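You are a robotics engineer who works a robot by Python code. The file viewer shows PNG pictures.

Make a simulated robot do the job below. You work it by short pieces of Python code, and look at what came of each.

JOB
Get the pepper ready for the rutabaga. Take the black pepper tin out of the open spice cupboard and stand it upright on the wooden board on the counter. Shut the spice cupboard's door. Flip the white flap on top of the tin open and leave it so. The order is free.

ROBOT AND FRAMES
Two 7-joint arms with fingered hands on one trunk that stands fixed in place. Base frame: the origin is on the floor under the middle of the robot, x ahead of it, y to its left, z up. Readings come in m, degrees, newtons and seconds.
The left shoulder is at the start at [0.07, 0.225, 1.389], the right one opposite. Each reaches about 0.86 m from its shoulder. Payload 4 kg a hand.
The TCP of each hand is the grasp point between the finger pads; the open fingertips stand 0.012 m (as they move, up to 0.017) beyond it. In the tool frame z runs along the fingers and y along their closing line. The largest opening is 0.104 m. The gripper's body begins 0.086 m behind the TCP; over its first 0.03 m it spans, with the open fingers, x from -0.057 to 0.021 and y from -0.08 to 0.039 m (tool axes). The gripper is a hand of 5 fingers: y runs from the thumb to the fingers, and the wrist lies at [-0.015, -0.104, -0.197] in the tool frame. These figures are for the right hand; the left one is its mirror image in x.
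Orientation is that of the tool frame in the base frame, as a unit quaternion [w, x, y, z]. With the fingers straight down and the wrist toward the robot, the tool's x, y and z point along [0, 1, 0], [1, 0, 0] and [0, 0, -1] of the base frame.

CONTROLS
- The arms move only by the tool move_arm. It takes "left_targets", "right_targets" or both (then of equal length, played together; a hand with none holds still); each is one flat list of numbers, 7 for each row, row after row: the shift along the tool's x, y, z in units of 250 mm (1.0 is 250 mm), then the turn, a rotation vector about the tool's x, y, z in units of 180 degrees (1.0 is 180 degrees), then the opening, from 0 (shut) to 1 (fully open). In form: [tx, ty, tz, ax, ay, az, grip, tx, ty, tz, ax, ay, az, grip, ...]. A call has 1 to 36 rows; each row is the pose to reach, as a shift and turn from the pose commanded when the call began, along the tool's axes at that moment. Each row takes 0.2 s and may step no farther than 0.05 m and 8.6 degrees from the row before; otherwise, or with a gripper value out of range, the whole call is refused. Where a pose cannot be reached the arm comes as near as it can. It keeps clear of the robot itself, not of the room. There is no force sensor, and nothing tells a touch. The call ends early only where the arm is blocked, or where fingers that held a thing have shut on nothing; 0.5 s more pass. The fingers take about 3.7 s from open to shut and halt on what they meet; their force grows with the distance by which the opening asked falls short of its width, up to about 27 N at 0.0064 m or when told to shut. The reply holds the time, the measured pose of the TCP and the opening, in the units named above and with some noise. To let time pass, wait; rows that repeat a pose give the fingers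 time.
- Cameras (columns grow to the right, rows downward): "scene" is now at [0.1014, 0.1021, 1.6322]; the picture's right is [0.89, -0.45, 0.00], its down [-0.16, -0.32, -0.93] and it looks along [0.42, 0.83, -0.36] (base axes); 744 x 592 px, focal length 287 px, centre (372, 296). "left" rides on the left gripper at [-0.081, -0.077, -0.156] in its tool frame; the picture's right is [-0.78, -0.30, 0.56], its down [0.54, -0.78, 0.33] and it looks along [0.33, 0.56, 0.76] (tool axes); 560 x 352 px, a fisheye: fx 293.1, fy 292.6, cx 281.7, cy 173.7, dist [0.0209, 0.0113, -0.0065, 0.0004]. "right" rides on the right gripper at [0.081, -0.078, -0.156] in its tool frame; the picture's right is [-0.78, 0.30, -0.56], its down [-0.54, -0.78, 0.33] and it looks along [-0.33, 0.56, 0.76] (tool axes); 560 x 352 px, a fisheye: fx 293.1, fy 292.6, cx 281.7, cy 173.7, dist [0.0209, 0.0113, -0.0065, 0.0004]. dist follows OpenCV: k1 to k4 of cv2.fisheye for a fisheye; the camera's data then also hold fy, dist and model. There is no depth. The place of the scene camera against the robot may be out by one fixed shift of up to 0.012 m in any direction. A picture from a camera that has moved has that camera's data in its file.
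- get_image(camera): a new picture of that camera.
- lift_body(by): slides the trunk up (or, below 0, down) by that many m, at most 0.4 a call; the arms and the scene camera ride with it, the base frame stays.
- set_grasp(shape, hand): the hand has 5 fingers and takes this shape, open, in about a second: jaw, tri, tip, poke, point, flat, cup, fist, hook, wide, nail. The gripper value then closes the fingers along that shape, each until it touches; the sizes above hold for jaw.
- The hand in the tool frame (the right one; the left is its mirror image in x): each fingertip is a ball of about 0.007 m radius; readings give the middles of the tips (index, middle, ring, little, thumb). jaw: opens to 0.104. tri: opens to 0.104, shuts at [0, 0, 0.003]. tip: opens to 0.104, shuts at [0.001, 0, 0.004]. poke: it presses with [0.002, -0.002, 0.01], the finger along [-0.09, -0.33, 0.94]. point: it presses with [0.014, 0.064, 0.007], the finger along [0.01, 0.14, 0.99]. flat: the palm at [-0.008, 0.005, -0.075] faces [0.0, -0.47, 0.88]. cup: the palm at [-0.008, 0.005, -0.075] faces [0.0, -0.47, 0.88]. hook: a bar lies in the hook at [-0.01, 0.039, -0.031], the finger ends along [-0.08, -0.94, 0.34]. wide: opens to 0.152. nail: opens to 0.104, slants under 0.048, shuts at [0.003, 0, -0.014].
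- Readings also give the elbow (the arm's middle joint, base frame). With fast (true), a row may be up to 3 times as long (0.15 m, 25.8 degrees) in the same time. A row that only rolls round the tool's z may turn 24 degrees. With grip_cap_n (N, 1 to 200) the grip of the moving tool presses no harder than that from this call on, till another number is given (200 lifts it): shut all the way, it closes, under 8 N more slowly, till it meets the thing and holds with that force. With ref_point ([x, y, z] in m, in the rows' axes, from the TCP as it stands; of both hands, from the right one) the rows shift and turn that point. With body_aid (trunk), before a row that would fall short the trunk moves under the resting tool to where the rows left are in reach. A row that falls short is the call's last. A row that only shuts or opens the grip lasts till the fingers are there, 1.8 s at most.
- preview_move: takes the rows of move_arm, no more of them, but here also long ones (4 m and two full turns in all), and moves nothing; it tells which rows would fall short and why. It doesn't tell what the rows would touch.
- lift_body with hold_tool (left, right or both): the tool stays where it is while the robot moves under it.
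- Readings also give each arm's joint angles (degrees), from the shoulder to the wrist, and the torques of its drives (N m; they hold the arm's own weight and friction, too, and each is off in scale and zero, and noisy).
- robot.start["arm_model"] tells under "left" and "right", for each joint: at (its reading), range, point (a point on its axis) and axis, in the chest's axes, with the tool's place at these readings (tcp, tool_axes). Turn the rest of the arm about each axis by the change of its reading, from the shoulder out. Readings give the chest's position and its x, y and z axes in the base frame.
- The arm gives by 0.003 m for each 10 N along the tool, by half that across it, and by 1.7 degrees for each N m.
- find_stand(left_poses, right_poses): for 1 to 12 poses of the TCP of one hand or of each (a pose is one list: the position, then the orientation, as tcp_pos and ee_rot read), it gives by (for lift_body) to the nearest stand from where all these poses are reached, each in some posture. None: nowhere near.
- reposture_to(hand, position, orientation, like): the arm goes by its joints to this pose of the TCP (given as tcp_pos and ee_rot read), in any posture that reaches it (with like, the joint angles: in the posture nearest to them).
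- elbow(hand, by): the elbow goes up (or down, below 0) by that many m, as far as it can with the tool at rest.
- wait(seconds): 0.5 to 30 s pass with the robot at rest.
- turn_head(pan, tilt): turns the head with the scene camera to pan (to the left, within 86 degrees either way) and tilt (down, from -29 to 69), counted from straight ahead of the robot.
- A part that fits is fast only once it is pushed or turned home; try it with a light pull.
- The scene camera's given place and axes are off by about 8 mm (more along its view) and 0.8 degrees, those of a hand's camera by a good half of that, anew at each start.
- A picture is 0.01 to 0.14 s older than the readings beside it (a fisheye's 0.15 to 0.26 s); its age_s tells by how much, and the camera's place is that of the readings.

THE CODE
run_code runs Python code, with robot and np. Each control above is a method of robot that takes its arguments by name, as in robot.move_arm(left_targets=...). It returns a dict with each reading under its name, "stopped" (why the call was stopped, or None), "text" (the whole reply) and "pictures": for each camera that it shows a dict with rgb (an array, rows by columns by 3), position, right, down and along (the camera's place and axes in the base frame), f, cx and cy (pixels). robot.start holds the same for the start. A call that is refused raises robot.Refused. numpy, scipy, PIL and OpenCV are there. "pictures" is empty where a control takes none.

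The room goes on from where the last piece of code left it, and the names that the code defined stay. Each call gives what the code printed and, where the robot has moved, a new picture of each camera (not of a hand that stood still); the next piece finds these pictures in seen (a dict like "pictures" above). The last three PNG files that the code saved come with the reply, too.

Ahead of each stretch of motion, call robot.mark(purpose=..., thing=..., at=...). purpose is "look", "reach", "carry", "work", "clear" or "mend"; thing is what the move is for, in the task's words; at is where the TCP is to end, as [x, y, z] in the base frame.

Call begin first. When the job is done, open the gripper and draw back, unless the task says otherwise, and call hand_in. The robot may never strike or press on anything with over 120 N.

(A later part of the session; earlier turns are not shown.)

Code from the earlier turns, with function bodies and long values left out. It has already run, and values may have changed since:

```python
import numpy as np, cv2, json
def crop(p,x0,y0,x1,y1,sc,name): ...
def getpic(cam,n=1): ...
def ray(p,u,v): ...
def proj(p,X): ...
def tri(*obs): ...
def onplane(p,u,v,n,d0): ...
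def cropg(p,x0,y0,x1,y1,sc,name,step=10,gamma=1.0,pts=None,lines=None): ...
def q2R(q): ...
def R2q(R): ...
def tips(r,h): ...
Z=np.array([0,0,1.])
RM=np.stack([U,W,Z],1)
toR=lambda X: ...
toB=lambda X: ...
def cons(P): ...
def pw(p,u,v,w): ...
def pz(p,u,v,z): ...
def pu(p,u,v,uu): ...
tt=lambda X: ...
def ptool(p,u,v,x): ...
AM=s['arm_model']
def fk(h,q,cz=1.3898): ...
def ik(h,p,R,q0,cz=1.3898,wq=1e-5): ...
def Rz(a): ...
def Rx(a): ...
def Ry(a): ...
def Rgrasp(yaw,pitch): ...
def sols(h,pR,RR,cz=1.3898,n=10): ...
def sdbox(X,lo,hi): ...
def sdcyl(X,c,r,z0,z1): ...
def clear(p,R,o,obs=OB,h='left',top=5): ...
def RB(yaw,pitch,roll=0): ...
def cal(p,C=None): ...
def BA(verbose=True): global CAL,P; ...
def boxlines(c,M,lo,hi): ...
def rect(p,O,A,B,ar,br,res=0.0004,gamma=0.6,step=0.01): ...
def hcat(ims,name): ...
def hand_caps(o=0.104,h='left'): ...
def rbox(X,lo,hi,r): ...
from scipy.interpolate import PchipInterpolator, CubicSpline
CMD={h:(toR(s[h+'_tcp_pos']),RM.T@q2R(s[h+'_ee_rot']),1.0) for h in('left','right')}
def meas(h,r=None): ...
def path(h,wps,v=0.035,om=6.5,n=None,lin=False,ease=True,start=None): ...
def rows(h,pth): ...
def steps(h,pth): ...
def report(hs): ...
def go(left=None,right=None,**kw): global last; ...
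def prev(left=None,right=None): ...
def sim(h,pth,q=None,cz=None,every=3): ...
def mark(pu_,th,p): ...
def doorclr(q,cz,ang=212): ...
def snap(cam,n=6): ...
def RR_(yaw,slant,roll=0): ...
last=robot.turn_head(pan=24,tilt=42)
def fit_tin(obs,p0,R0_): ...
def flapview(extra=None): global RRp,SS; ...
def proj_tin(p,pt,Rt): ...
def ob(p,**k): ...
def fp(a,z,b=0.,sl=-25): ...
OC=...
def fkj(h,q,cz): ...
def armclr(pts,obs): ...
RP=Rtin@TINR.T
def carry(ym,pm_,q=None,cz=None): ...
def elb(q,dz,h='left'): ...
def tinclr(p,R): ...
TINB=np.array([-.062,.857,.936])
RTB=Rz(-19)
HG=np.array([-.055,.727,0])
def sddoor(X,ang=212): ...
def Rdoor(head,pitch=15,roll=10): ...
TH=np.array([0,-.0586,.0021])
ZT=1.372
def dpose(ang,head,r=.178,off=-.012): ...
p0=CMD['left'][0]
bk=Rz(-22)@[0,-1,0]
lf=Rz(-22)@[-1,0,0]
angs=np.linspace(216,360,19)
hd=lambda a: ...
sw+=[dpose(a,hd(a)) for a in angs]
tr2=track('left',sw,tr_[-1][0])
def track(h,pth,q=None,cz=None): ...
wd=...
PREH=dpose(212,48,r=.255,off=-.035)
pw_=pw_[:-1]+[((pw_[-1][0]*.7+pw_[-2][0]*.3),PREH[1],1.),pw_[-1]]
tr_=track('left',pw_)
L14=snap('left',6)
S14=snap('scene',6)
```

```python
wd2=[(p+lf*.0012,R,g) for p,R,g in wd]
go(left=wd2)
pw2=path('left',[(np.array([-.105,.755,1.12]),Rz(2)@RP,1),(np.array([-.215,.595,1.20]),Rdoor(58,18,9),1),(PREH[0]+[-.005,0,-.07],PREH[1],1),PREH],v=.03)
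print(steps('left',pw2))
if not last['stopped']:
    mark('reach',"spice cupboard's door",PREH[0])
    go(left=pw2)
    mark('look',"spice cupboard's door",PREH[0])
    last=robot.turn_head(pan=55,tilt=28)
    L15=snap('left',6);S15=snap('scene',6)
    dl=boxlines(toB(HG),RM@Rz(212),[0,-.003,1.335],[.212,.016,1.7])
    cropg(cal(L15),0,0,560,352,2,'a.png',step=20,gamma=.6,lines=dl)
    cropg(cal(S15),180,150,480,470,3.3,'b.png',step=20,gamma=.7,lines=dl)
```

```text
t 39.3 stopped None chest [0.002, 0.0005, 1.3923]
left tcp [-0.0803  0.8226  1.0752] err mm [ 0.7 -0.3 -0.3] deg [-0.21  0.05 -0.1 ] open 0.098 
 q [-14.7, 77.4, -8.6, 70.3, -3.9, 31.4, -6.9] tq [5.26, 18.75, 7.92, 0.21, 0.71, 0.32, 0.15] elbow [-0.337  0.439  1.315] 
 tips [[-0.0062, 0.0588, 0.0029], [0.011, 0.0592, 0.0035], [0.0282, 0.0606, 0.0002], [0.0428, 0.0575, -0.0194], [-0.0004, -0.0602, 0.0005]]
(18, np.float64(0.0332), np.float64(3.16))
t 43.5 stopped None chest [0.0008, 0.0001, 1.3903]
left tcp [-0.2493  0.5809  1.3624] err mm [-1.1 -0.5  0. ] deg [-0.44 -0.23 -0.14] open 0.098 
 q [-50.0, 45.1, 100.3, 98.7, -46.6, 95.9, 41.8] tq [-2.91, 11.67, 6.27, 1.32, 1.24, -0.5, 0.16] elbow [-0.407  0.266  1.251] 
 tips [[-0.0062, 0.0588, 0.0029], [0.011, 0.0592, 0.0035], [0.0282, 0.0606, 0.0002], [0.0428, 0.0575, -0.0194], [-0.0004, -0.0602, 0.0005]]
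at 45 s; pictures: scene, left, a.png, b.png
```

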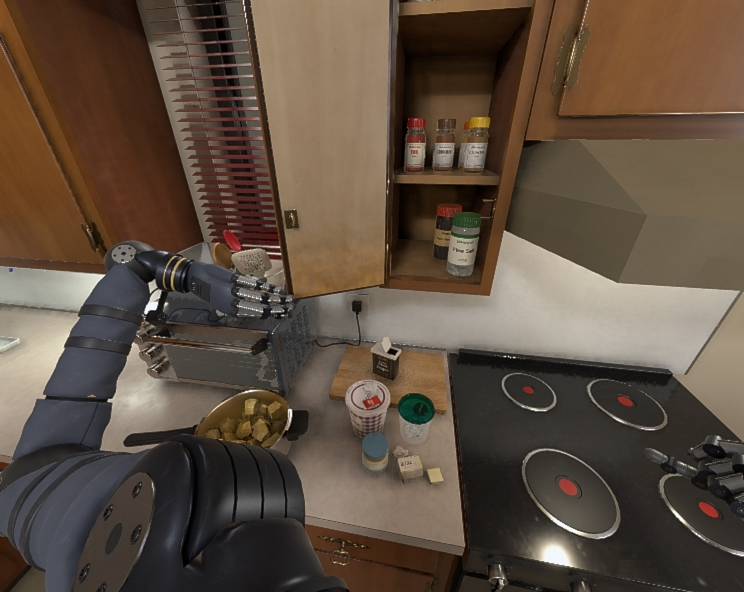

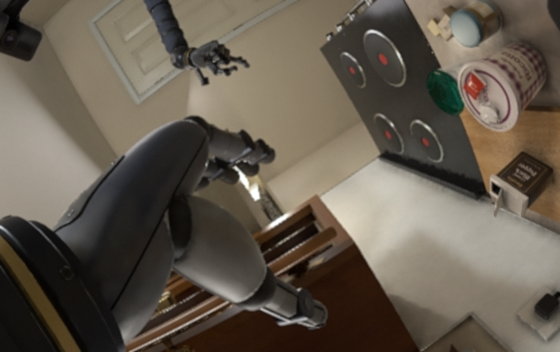

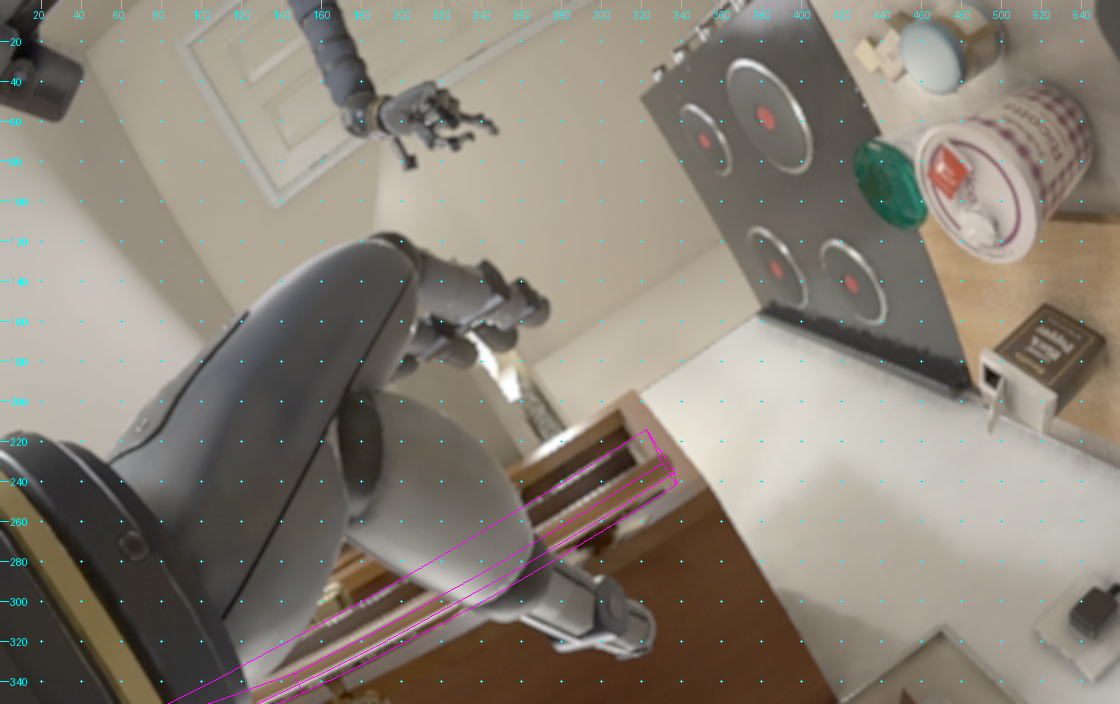

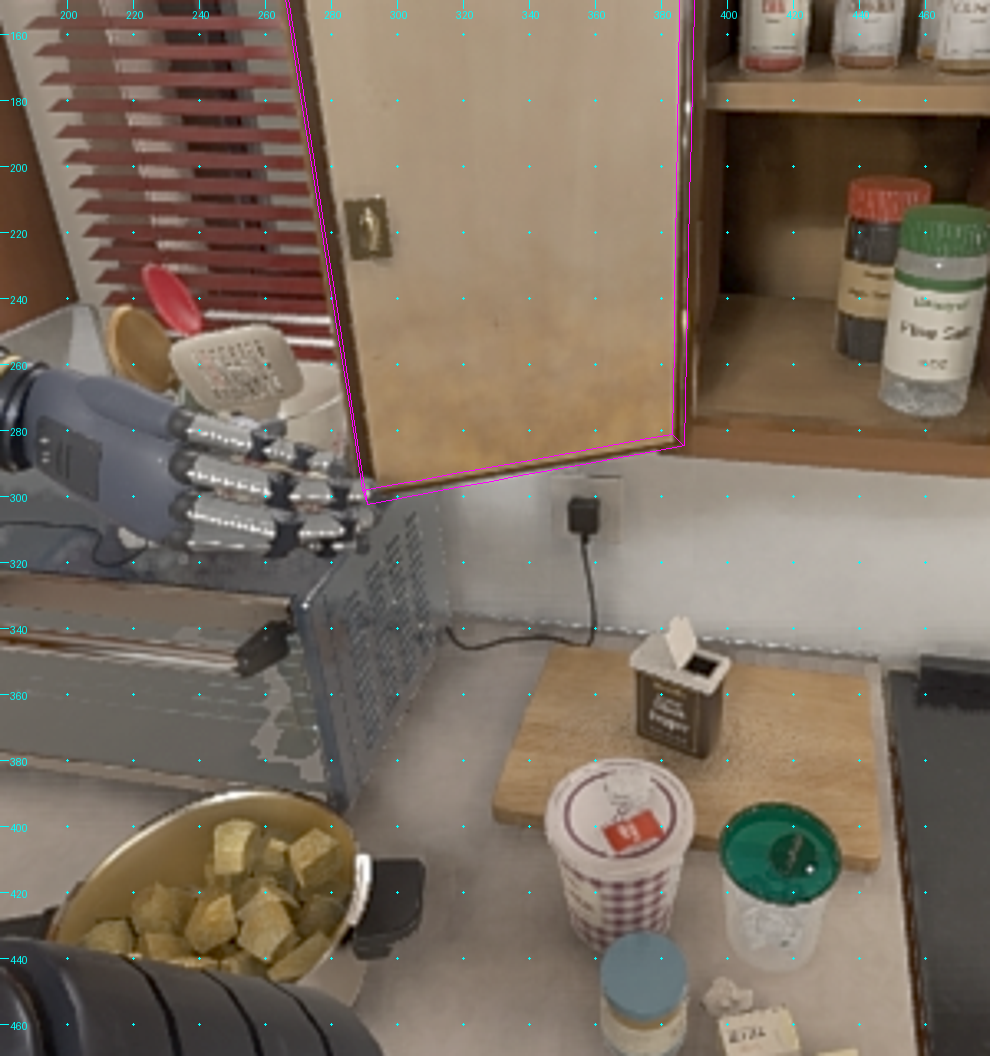

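```python
dn=RM@Rz(212)@[1,0,0]
for uv in((172,342),(200,348),(165,298)):
    X=toR(onplane(cal(L15),*uv,dn,toB(HG)@dn+.178));print((X-HG)@Rz(212))
from scipy.optimize import brentq
hd=lambda a:float(PchipInterpolator([212,250,295,330,360],[48,42,40,56,76])(a))
TX,Tr=hand_caps()['thumb']
def contact(a,r=.183):
    def f(o):
        p,R,_=dpose(a,hd(a),r,o);return (sdbox((TX@R.T+p-HG)@Rz(a),[0,-.003,1.335],[.214,.2,2.2])-Tr).min()
    o=brentq(f,-.08,0);return dpose(a,hd(a),r,o),o
o0=contact(212)[1];print(o0)
angs=[213,217,223]+list(np.linspace(230,336,15))+[343,348,351]
sw=[dpose(212,48,r=r_,off=o_) for r_,o_ in((.245,-.038),(.225,o0-.004),(.203,o0-.007),(.188,o0-.004))]+[contact(a)[0] for a in angs]
print(steps('left',sw))
tr2=track('left',sw)
for a,(p,R,g),t in zip([212]*4+list(angs),sw,tr2):
    O=dict(OC);O['door']=lambda X:sddoor(X,a)
    print(round(a),p.round(3),[(round(x*1000),b,c) for x,b,c in clear(p,R,.104,O,top=2)],t[0].round(0),'%.3f %s'%armclr(t[1],O),'%.3f'%t[2],t[1][3].round(2))
prev(left=sw+[contact(360)[0]])
cropg(cal(L15),120,180,380,352,4,'a.png',step=20,gamma=.55)
```

```text
[ 0.178  -0.0119  1.5228]
[ 0.178  -0.0286  1.497 ]
[0.178  0.0296 1.5059]
-0.03936525661781909
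(25, np.float64(0.0294), np.float64(4.55))
212 [-0.241  0.589  1.362] [(41, 'thumb', 'door'), (49, 'index', 'door')] [-50.  46.  99.  99. -47.  95.  41.] 0.106 utens 0.000 [-0.4   0.27  1.25]
212 [-0.227  0.604  1.362] [(32, 'thumb', 'door'), (37, 'little', 'door')] [-49.  48.  97.  99. -48.  92.  41.] 0.093 utens 0.000 [-0.4   0.28  1.26]
212 [-0.21   0.619  1.362] [(20, 'thumb', 'door'), (26, 'little', 'door')] [-49.  50.  94.  99. -49.  89.  42.] 0.082 utens 0.000 [-0.4   0.29  1.26]
212 [-0.196  0.624  1.362] [(7, 'thumb', 'door'), (22, 'little', 'door')] [-48.  51.  92. 100. -50.  87.  42.] 0.080 utens 0.000 [-0.4   0.3   1.26]
213 [-0.188  0.619  1.362] [(1, 'thumb', 'door'), (26, 'little', 'door')] [-48.  50.  92. 102. -50.  86.  43.] 0.086 utens 0.000 [-0.4   0.29  1.26]
217 [-0.18   0.603  1.362] [(1, 'thumb', 'door'), (32, 'little', 'door')] [-48.  48.  93. 106. -49.  85.  45.] 0.101 utens 0.000 [-0.4   0.28  1.26]
223 [-0.168  0.581  1.362] [(1, 'thumb', 'door'), (41, 'little', 'door')] [-48.  46.  93. 110. -48.  85.  46.] 0.113 door 0.000 [-0.4   0.27  1.25]
230 [-0.15   0.558  1.362] [(1, 'thumb', 'door'), (48, 'palm2', 'door')] [-48.  44.  94. 116. -47.  84.  49.] 0.116 door 0.000 [-0.4   0.26  1.24]
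238 [-0.128  0.538  1.362] [(1, 'thumb', 'door'), (54, 'palm2', 'door')] [-48.  43.  93. 121. -47.  82.  51.] 0.117 door 0.000 [-0.4   0.26  1.24]
245 [-0.104  0.522  1.362] [(0, 'thumb', 'door'), (58, 'palm2', 'door')] [-48.  42.  92. 126. -47.  79.  54.] 0.116 door 0.000 [-0.4   0.25  1.24]
253 [-0.082  0.511  1.362] [(0, 'thumb', 'door'), (62, 'palm2', 'door')] [-48.  42.  91. 130. -48.  75.  56.] 0.113 door 0.000 [-0.4   0.26  1.24]
260 [-0.059  0.504  1.362] [(0, 'thumb', 'door'), (62, 'index', 'door')] [-48.  44.  90. 134. -49.  72.  58.] 0.110 door 0.000 [-0.4   0.26  1.24]
268 [-0.036  0.499  1.362] [(0, 'thumb', 'door'), (63, 'index', 'door')] [-48.  46.  87. 136. -51.  67.  61.] 0.108 door 0.000 [-0.4   0.27  1.25]
275 [-0.012  0.499  1.362] [(0, 'thumb', 'door'), (65, 'index', 'door')] [-49.  49.  85. 138. -54.  63.  63.] 0.107 door 0.000 [-0.4   0.29  1.26]
283 [0.012 0.501 1.362] [(0, 'thumb', 'door'), (68, 'index', 'door')] [-50.  53.  82. 139. -57.  58.  66.] 0.106 door 0.000 [-0.4   0.31  1.27]
291 [0.035 0.506 1.362] [(0, 'thumb', 'door'), (66, 'palm2', 'door')] [-50.  57.  79. 139. -60.  53.  68.] 0.106 door 0.000 [-0.4   0.33  1.29]
298 [0.058 0.515 1.362] [(0, 'thumb', 'door'), (64, 'palm2', 'door')] [-51.  63.  77. 139. -64.  47.  71.] 0.107 door 0.000 [-0.4   0.35  1.3 ]
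306 [0.081 0.528 1.362] [(0, 'thumb', 'door'), (63, 'palm2', 'door')] [-53.  68.  75. 138. -71.  42.  78.] 0.107 door 0.000 [-0.39  0.37  1.32]
313 [0.103 0.545 1.362] [(0, 'thumb', 'door'), (62, 'palm2', 'door')] [-56.  74.  74. 137. -82.  36.  89.] 0.106 door 0.000 [-0.38  0.4   1.35]
321 [0.123 0.565 1.362] [(0, 'thumb', 'door'), (62, 'palm2', 'door')] [-58.  80.  73. 136. -96.  33. 105.] 0.105 door 0.000 [-0.36  0.42  1.37]
328 [0.141 0.587 1.362] [(0, 'thumb', 'door'), (62, 'palm2', 'door')] [ -59.   86.   72.  133. -110.   32.  119.] 0.104 door 0.000 [-0.34  0.44  1.38]
336 [0.156 0.611 1.362] [(0, 'thumb', 'door'), (61, 'palm2', 'door')] [ -59.   92.   70.  130. -120.   33.  131.] 0.103 door 0.000 [-0.32  0.46  1.4 ]
343 [0.168 0.636 1.362] [(0, 'thumb', 'door'), (52, 'little', 'hood')] [ -60.   96.   70.  126. -128.   35.  140.] 0.102 door 0.000 [-0.3   0.48  1.41]
348 [0.174 0.654 1.362] [(0, 'thumb', 'door'), (45, 'little', 'hood')] [ -61.   99.   70.  124. -133.   36.  146.] 0.102 door 0.000 [-0.29  0.48  1.42]
351 [0.177 0.665 1.362] [(0, 'thumb', 'door'), (39, 'thumb', 'cup')] [ -62.  101.   70.  122. -135.   37.  149.] 0.102 door 0.000 [-0.28  0.49  1.42]
every row is in reach
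left fingertips at the last pose, as now bent (base frame): [[0.654, 0.316, 1.347], [0.66, 0.316, 1.362], [0.662, 0.313, 1.379], [0.65, 0.305, 1.399], [0.594, 0.415, 1.373]]
at 45 s; pictures: scene, a.png
```

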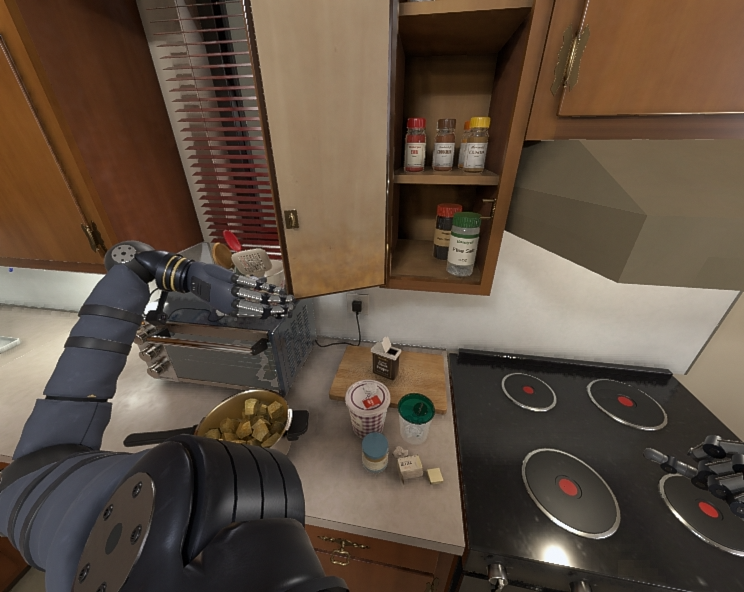

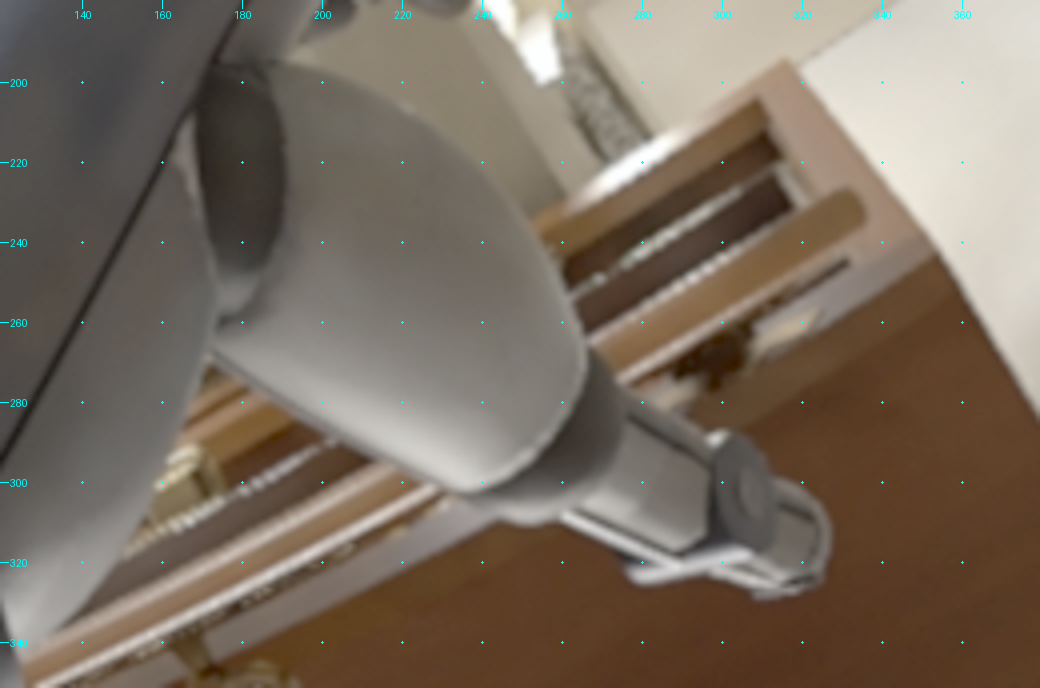

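```python
mark('work',"spice cupboard's door",contact(360)[0][0])
go(left=sw)
L16=snap('left',6);S16=snap('scene',6)
dl=boxlines(toB(HG),RM@Rz(351),[0,-.003,1.335],[.212,.016,1.7])
cropg(cal(L16),160,40,560,352,2.7,'a.png',step=20,gamma=.6,lines=dl)
cropg(cal(S16),350,120,560,340,4.5,'b.png',step=20,gamma=.7,lines=dl)
```

```text
t 50.3 stopped None chest [0.0012, 0.0001, 1.3908]
left tcp [0.1783 0.6631 1.3606] err mm [ 0.9 -2.  -1.8] deg [-0.09 -0.04 -0.16] open 0.1017 
 q [-50.4, 102.4, 56.9, 122.0, -136.7, 35.3, 152.3] tq [7.43, 7.35, 8.83, -0.79, -0.64, -0.4, 0.12] elbow [-0.287  0.485  1.437] 
 tips [[-0.0062, 0.0588, 0.0029], [0.011, 0.0592, 0.0035], [0.0282, 0.0606, 0.0002], [0.0428, 0.0575, -0.0194], [0.0001, -0.059, 0.0013]]
at 50 s; pictures: scene, left, a.png, b.png
```

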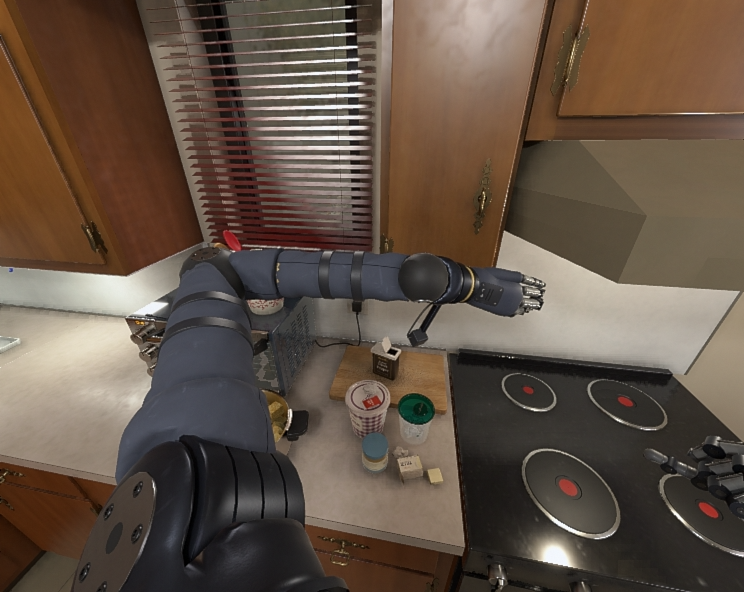

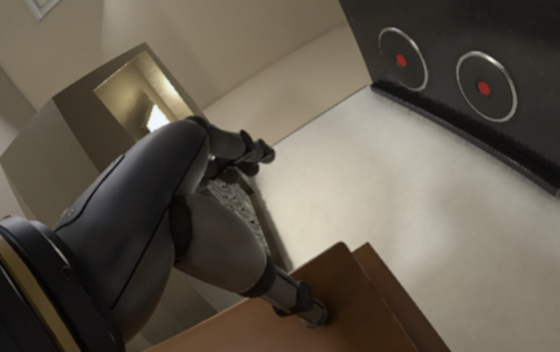

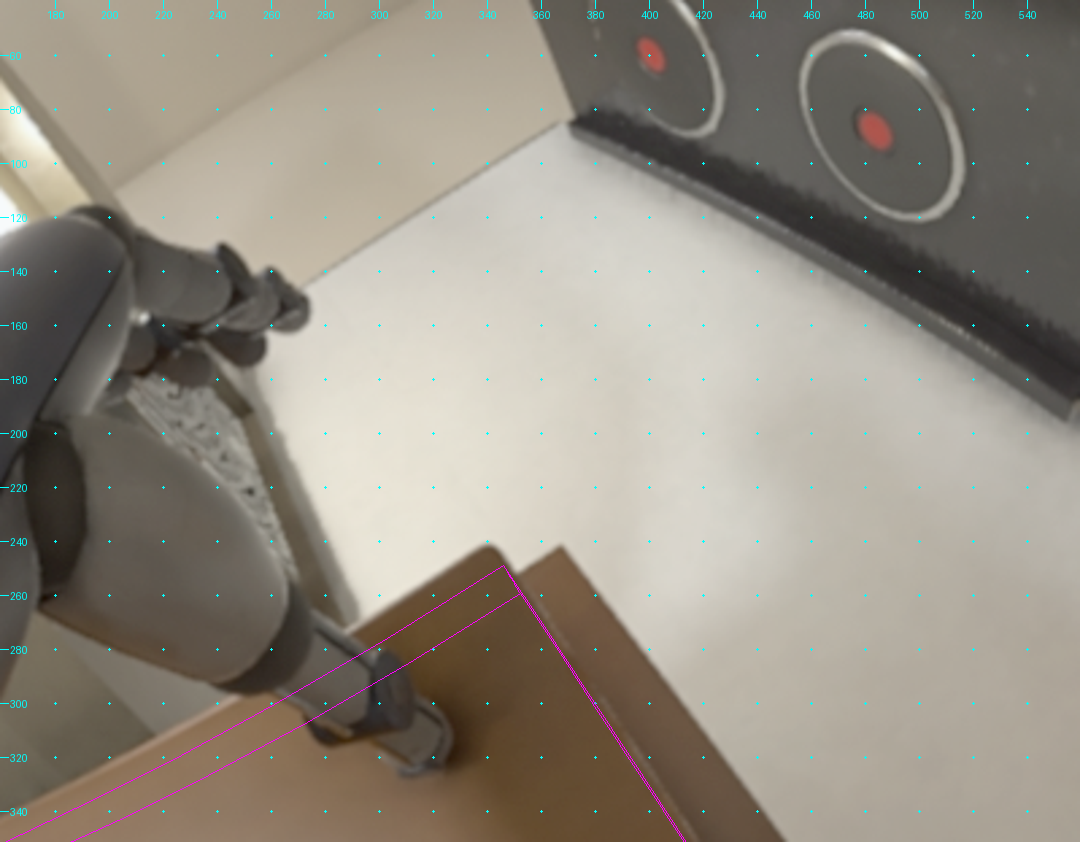

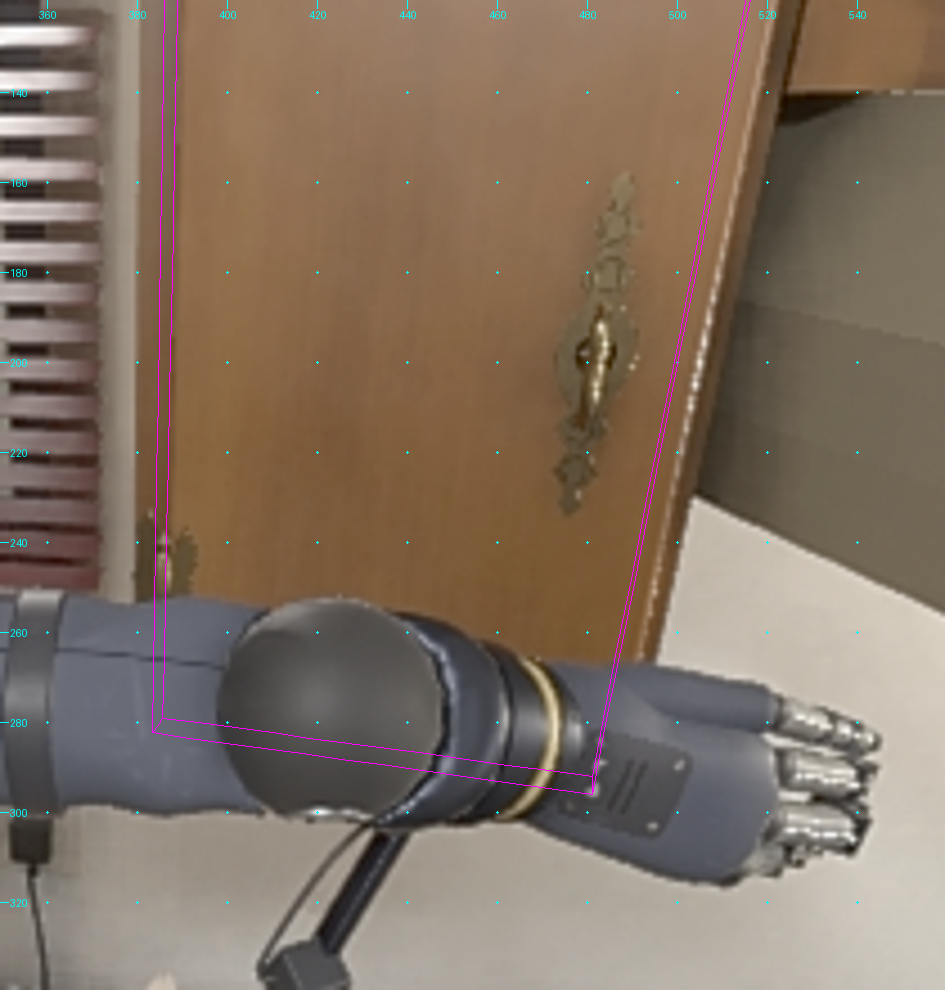

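```python
def doorcorner(Lp,luv,Sp,suv):
    o,d=ray(cal(Sp),*suv);n=np.cross(d,Z);n/=np.linalg.norm(n)
    return toR(onplane(cal(Lp),*luv,n,o@n))
print('corner',doorcorner(L16,(341.5,240),S16,(504.5,210)))
th=toR(tips(last,'left'))[4];print('thumb',th)
pc_,Rc_,_=CMD['left'];dw=.7185-th[1]
pf=[(pc_+np.array([.002,dw,0])*f,Rc_,1.) for f in(.15,.38,.6,.77,.89,.96,1)]
go(left=pf)
print('thumb',toR(tips(last,'left'))[4])
L17=snap('left',6);S17=snap('scene',6)
cropg(cal(L17),240,180,460,352,5,'a.png',step=10,gamma=.6)
cropg(cal(S17),440,100,560,300,5,'b.png',step=10,gamma=.7)
```

```text
corner [0.1657 0.6952 1.334 ]
thumb [0.1244 0.6849 1.3705]
t 51.8 stopped None chest [-0.001, -0.0002, 1.3896]
left tcp [0.1783 0.6961 1.3622] err mm [-1.1 -2.5 -0.2] deg [-0.09 -0.04 -0.16] open 0.1019 
 q [-50.5, 103.9, 55.4, 115.4, -132.7, 30.2, 147.5] tq [8.38, 8.19, 8.85, -2.24, -0.71, -0.3, 0.06] elbow [-0.276  0.491  1.443] 
 tips [[-0.0062, 0.0588, 0.0029], [0.011, 0.0592, 0.0035], [0.0282, 0.0606, 0.0002], [0.0428, 0.0575, -0.0194], [-0.0003, -0.0607, 0.0023]]
thumb [0.123  0.7195 1.3718]
at 52 s; pictures: scene, left, a.png, b.png
```

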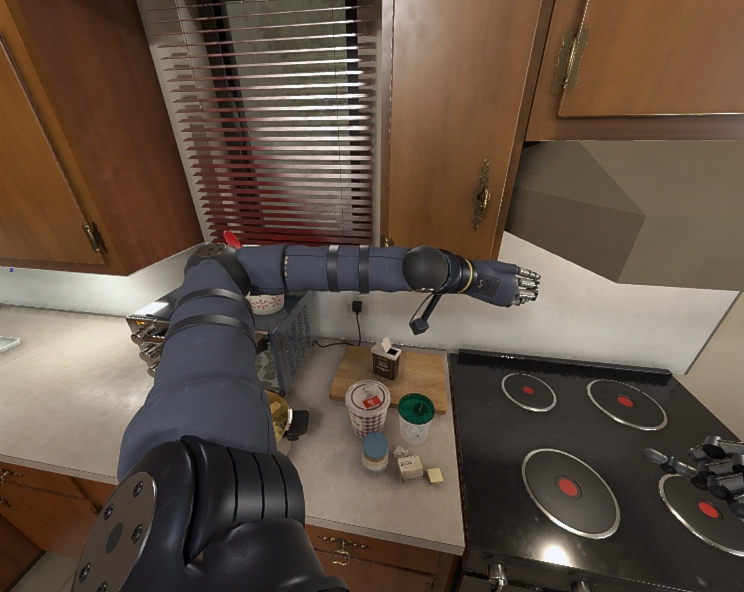

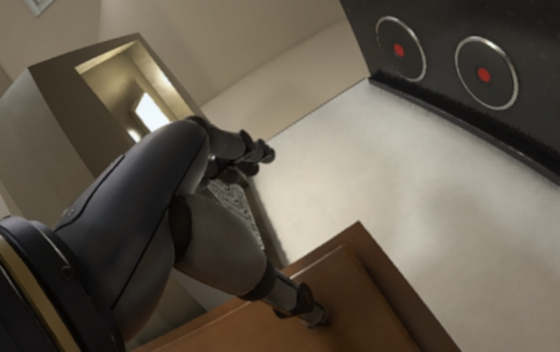

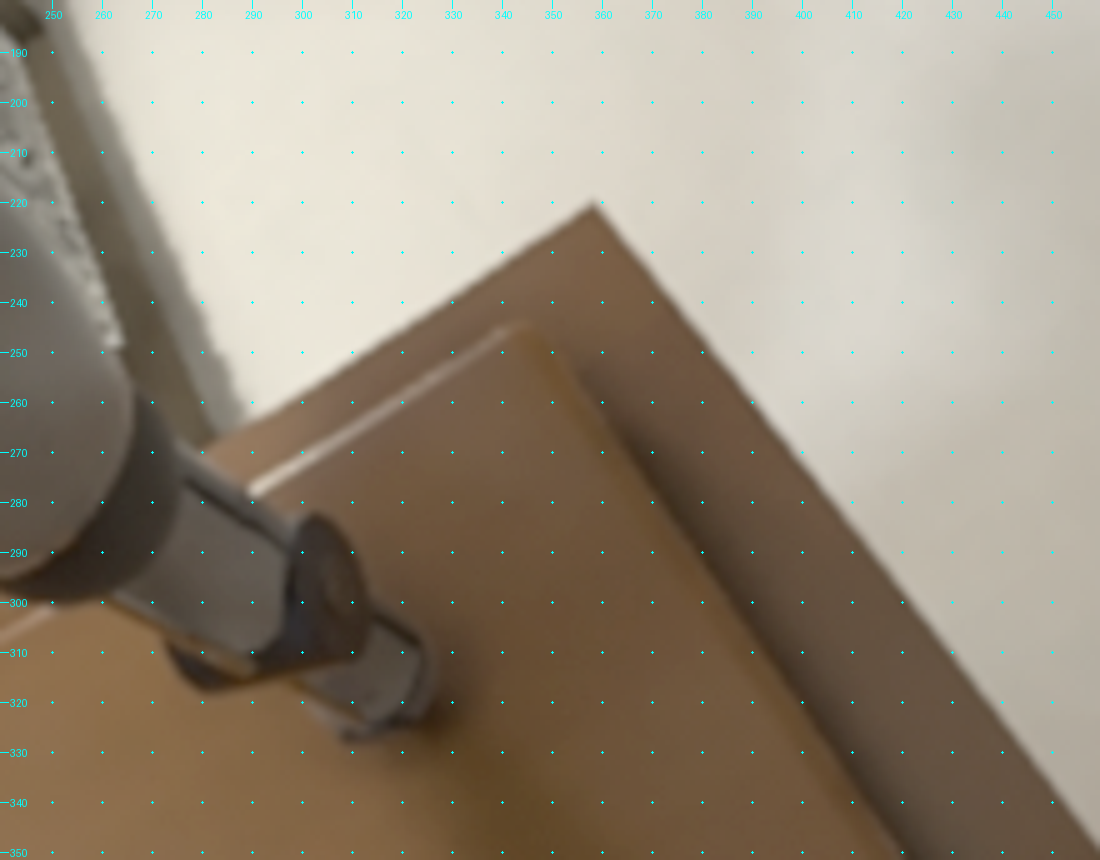

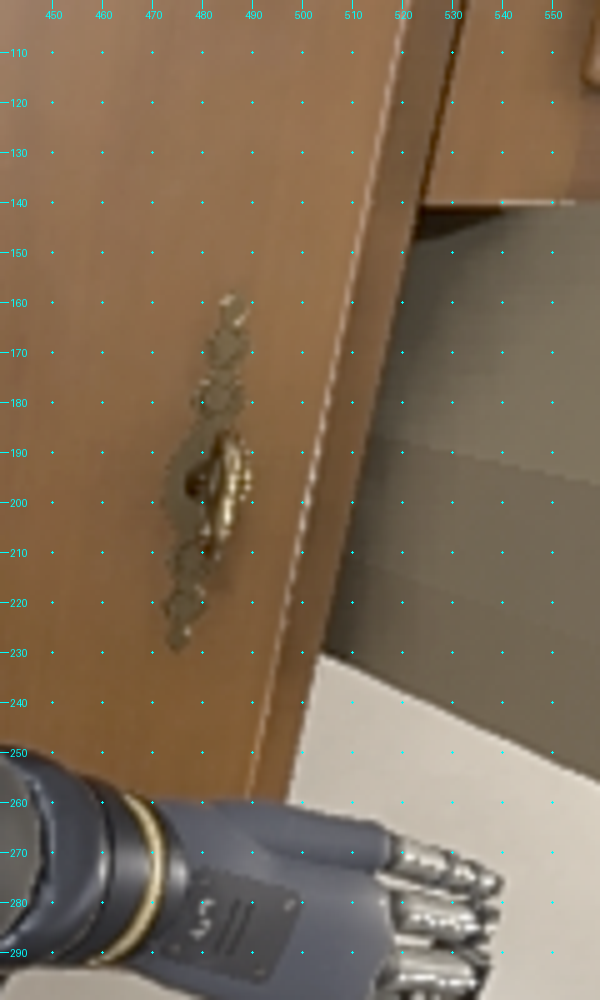

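```python
print('corner',doorcorner(L17,(344.5,243),S17,(499.3,210)))
pc_,Rc_,_=CMD['left']
go(left=[(pc_+[0,.0018,0],Rc_,1.),(pc_+[0,.0035,0],Rc_,1.)])
print('thumb',toR(tips(last,'left'))[4])
L18=snap('left',6);S18=snap('scene',6)
cropg(cal(L18),240,180,460,352,5,'a.png',step=10,gamma=.6)
cropg(cal(S18),440,100,560,300,5,'b.png',step=10,gamma=.7)
```

```text
corner [0.165  0.728  1.3326]
t 52.5 stopped None chest [-0.0019, -0.0012, 1.3892]
left tcp [0.18   0.6964 1.364 ] err mm [ 0.6 -5.7  1.6] deg [-0.13 -0.15  0.17] open 0.1016 
 q [-50.6, 104.2, 55.5, 115.1, -133.2, 30.4, 148.2] tq [8.23, 7.56, 9.58, -3.21, -1.35, -0.06, 0.03] elbow [-0.274  0.49   1.444] 
 tips [[-0.0062, 0.0588, 0.0029], [0.011, 0.0592, 0.0035], [0.0282, 0.0606, 0.0002], [0.0428, 0.0575, -0.0194], [-0.001, -0.0596, 0.0018]]
thumb [0.1252 0.7185 1.3727]
at 52 s; pictures: scene, a.png, b.png
```

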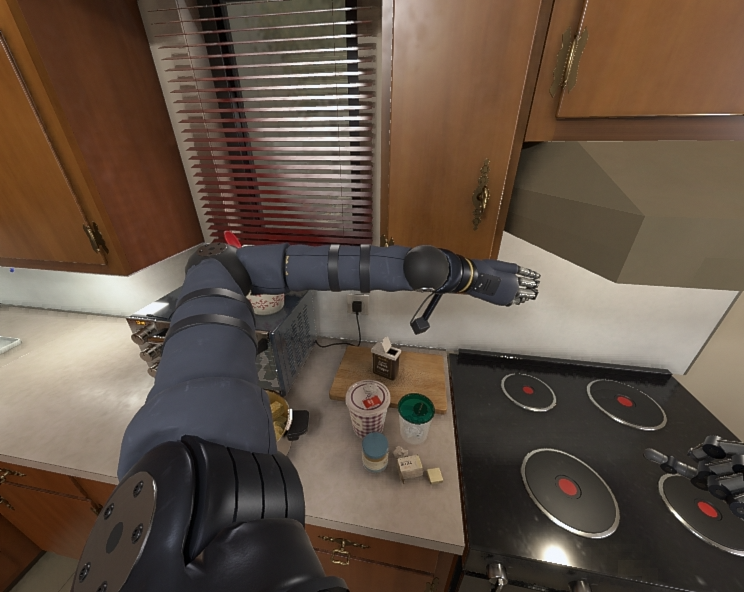

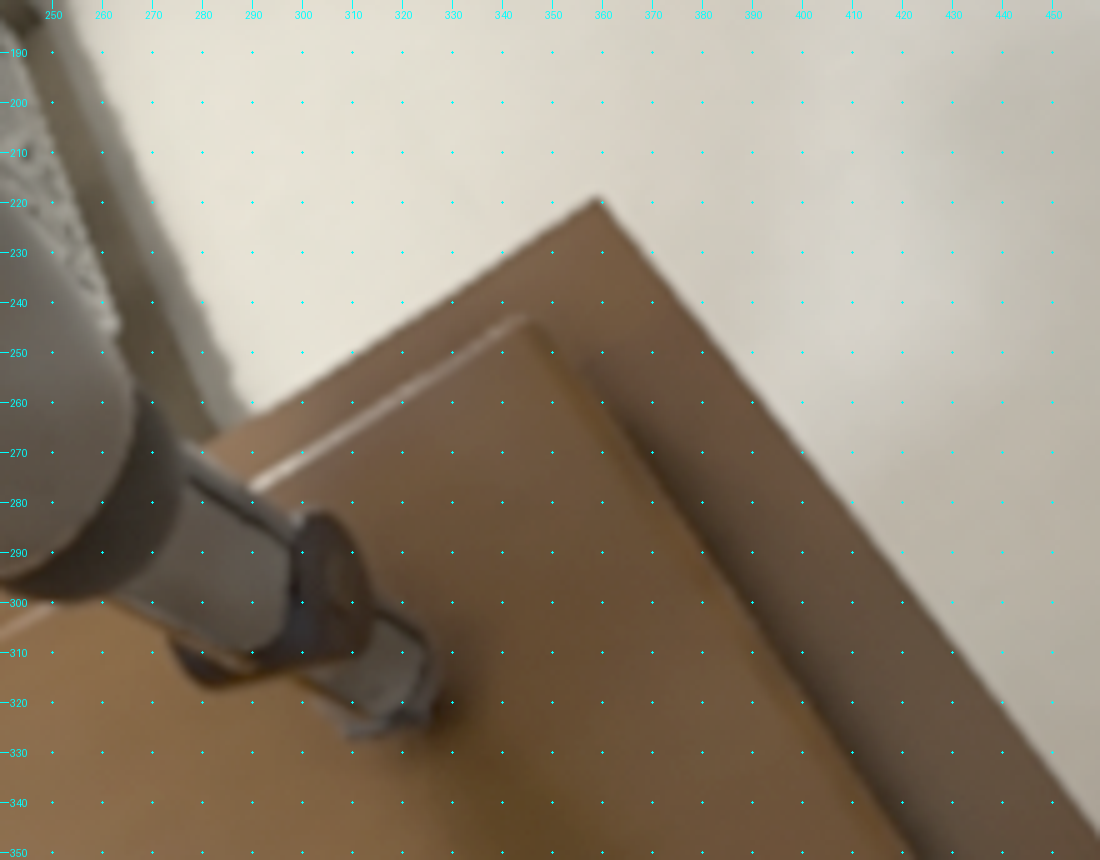

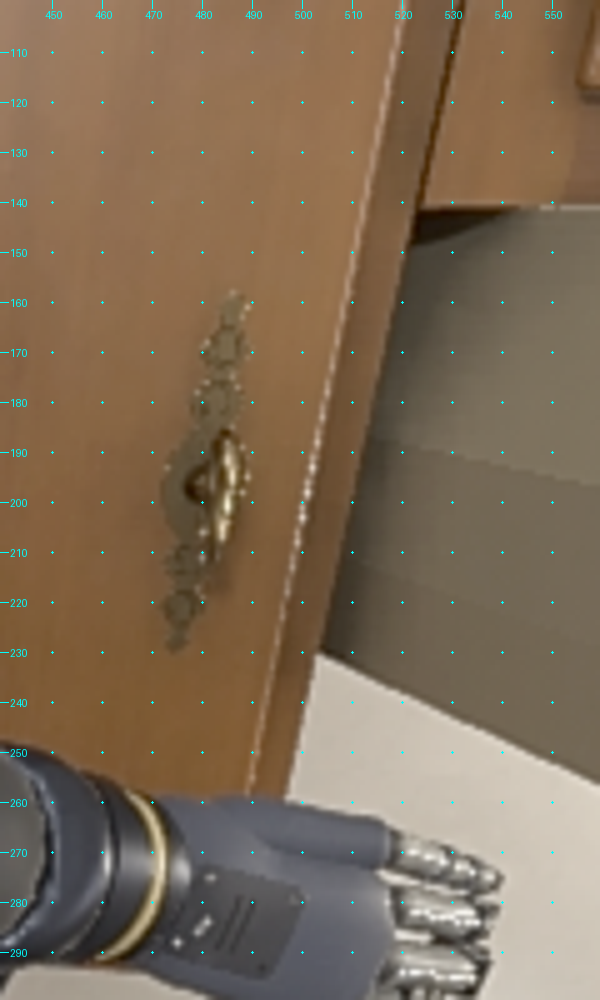

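```python
pc_,Rc_,_=CMD['left']
pe=path('left',[(pc_+[-.004,-.03,0],Rc_,1.),(np.array([.13,.575,1.33]),Rdoor(56),1.)],v=.03)
print(steps('left',pe),track('left',pe)[-1][0].round(0))
mark('clear',"spice cupboard's door",pe[-1][0])
go(left=pe)
L19=snap('left',6);S19=snap('scene',8);R19=snap('right',6)
cropg(cal(S19),320,315,470,495,6,'a.png',step=0,gamma=.75)
cropg(cal(S19),360,60,560,320,4,'b.png',step=10,gamma=.7,lines=[(toB([.165,.728,1.333]),toB([.165,.728,1.7]))])
cropg(cal(R19),0,0,300,352,3.2,'c.png',step=0,gamma=.7)
```

```text
(7, np.float64(0.0294), np.float64(3.39)) [ -47.   81.   56.  137. -118.   32.  122.]
t 54.2 stopped None chest [-0.0006, -0.0008, 1.3896]
left tcp [0.1292 0.5728 1.3295] err mm [-0.8 -2.2 -0.5] deg [ 0.2  -0.38 -0.01] open 0.0978 
 q [-45.5, 80.6, 54.1, 137.9, -117.9, 32.1, 121.4] tq [3.99, 9.8, 7.27, -0.25, -0.35, -0.6, 0.19] elbow [-0.354  0.428  1.354] 
 tips [[-0.0062, 0.0588, 0.0029], [0.011, 0.0592, 0.0035], [0.0282, 0.0606, 0.0002], [0.0428, 0.0575, -0.0194], [0.0001, -0.0584, 0.0012]]
at 54 s; pictures: scene, left, a.png, b.png, c.png
```

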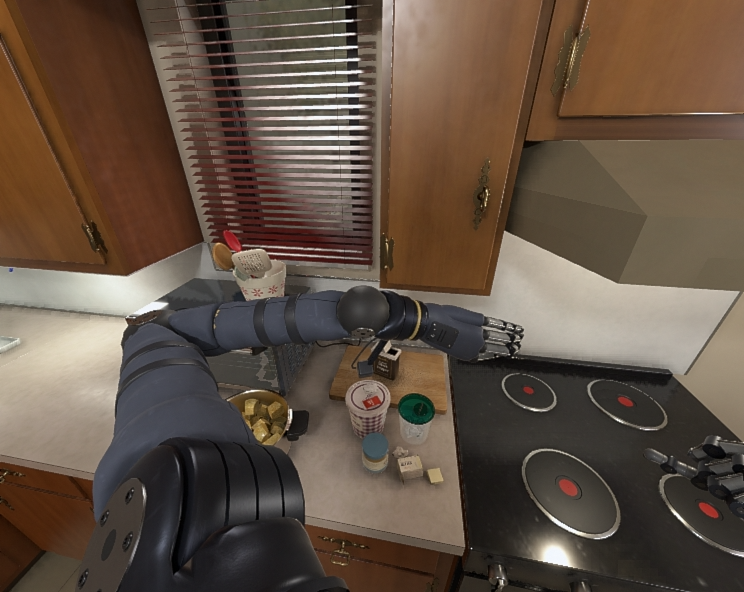

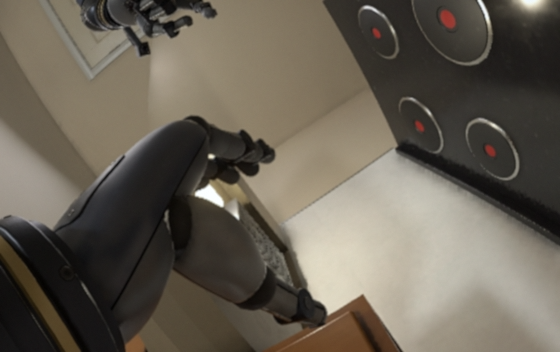

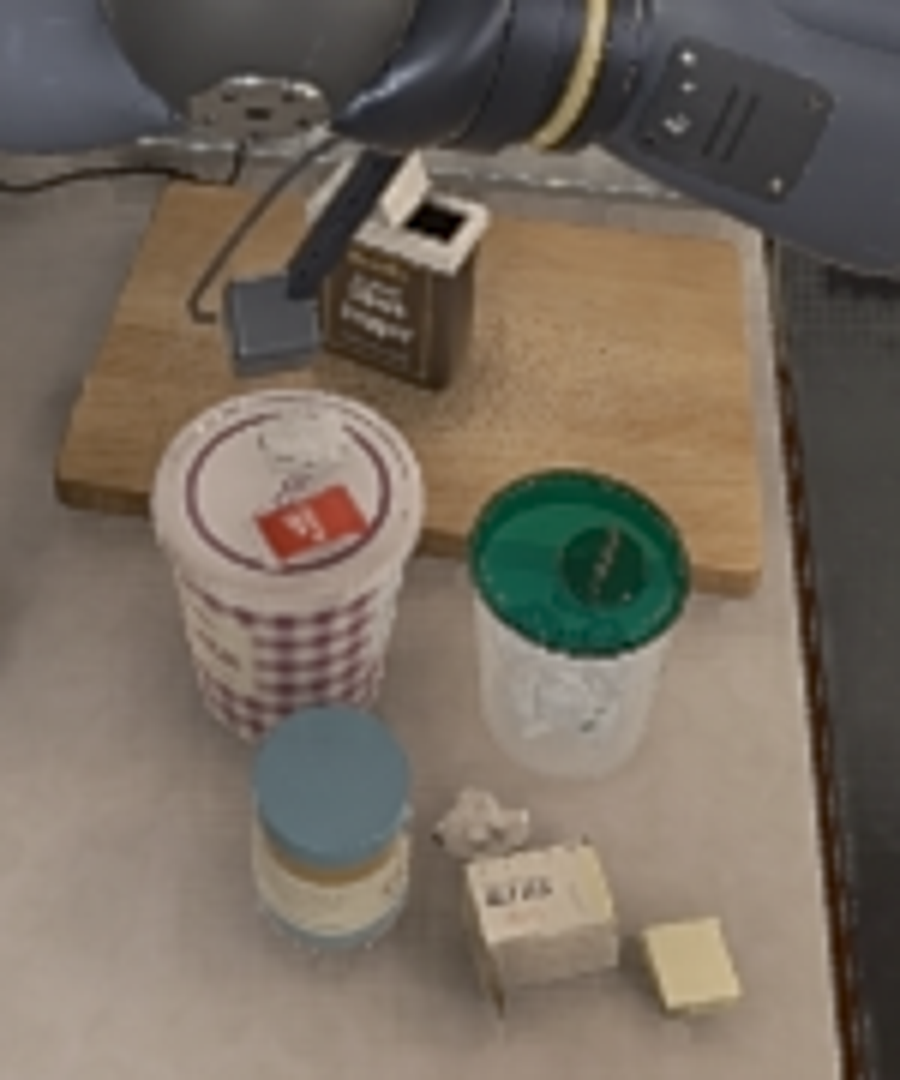

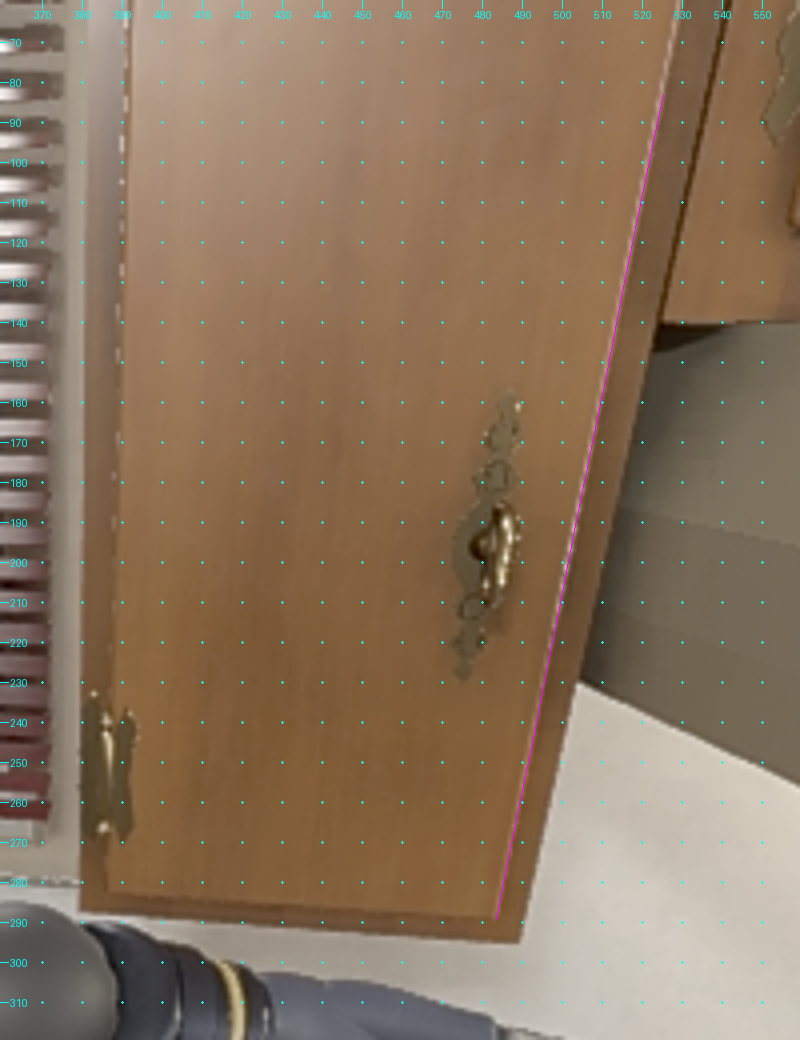

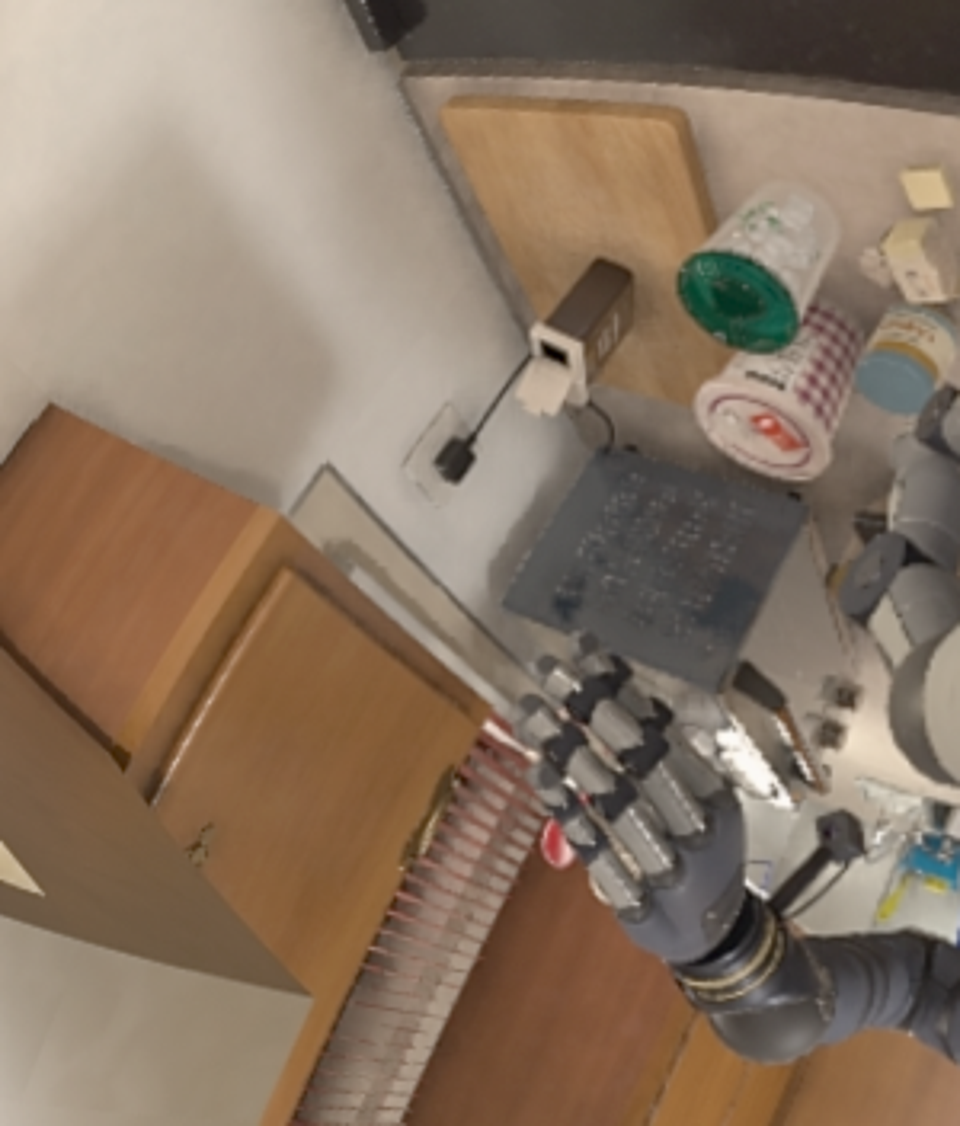

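Request:
hand_in()

```text
Handed in.
```

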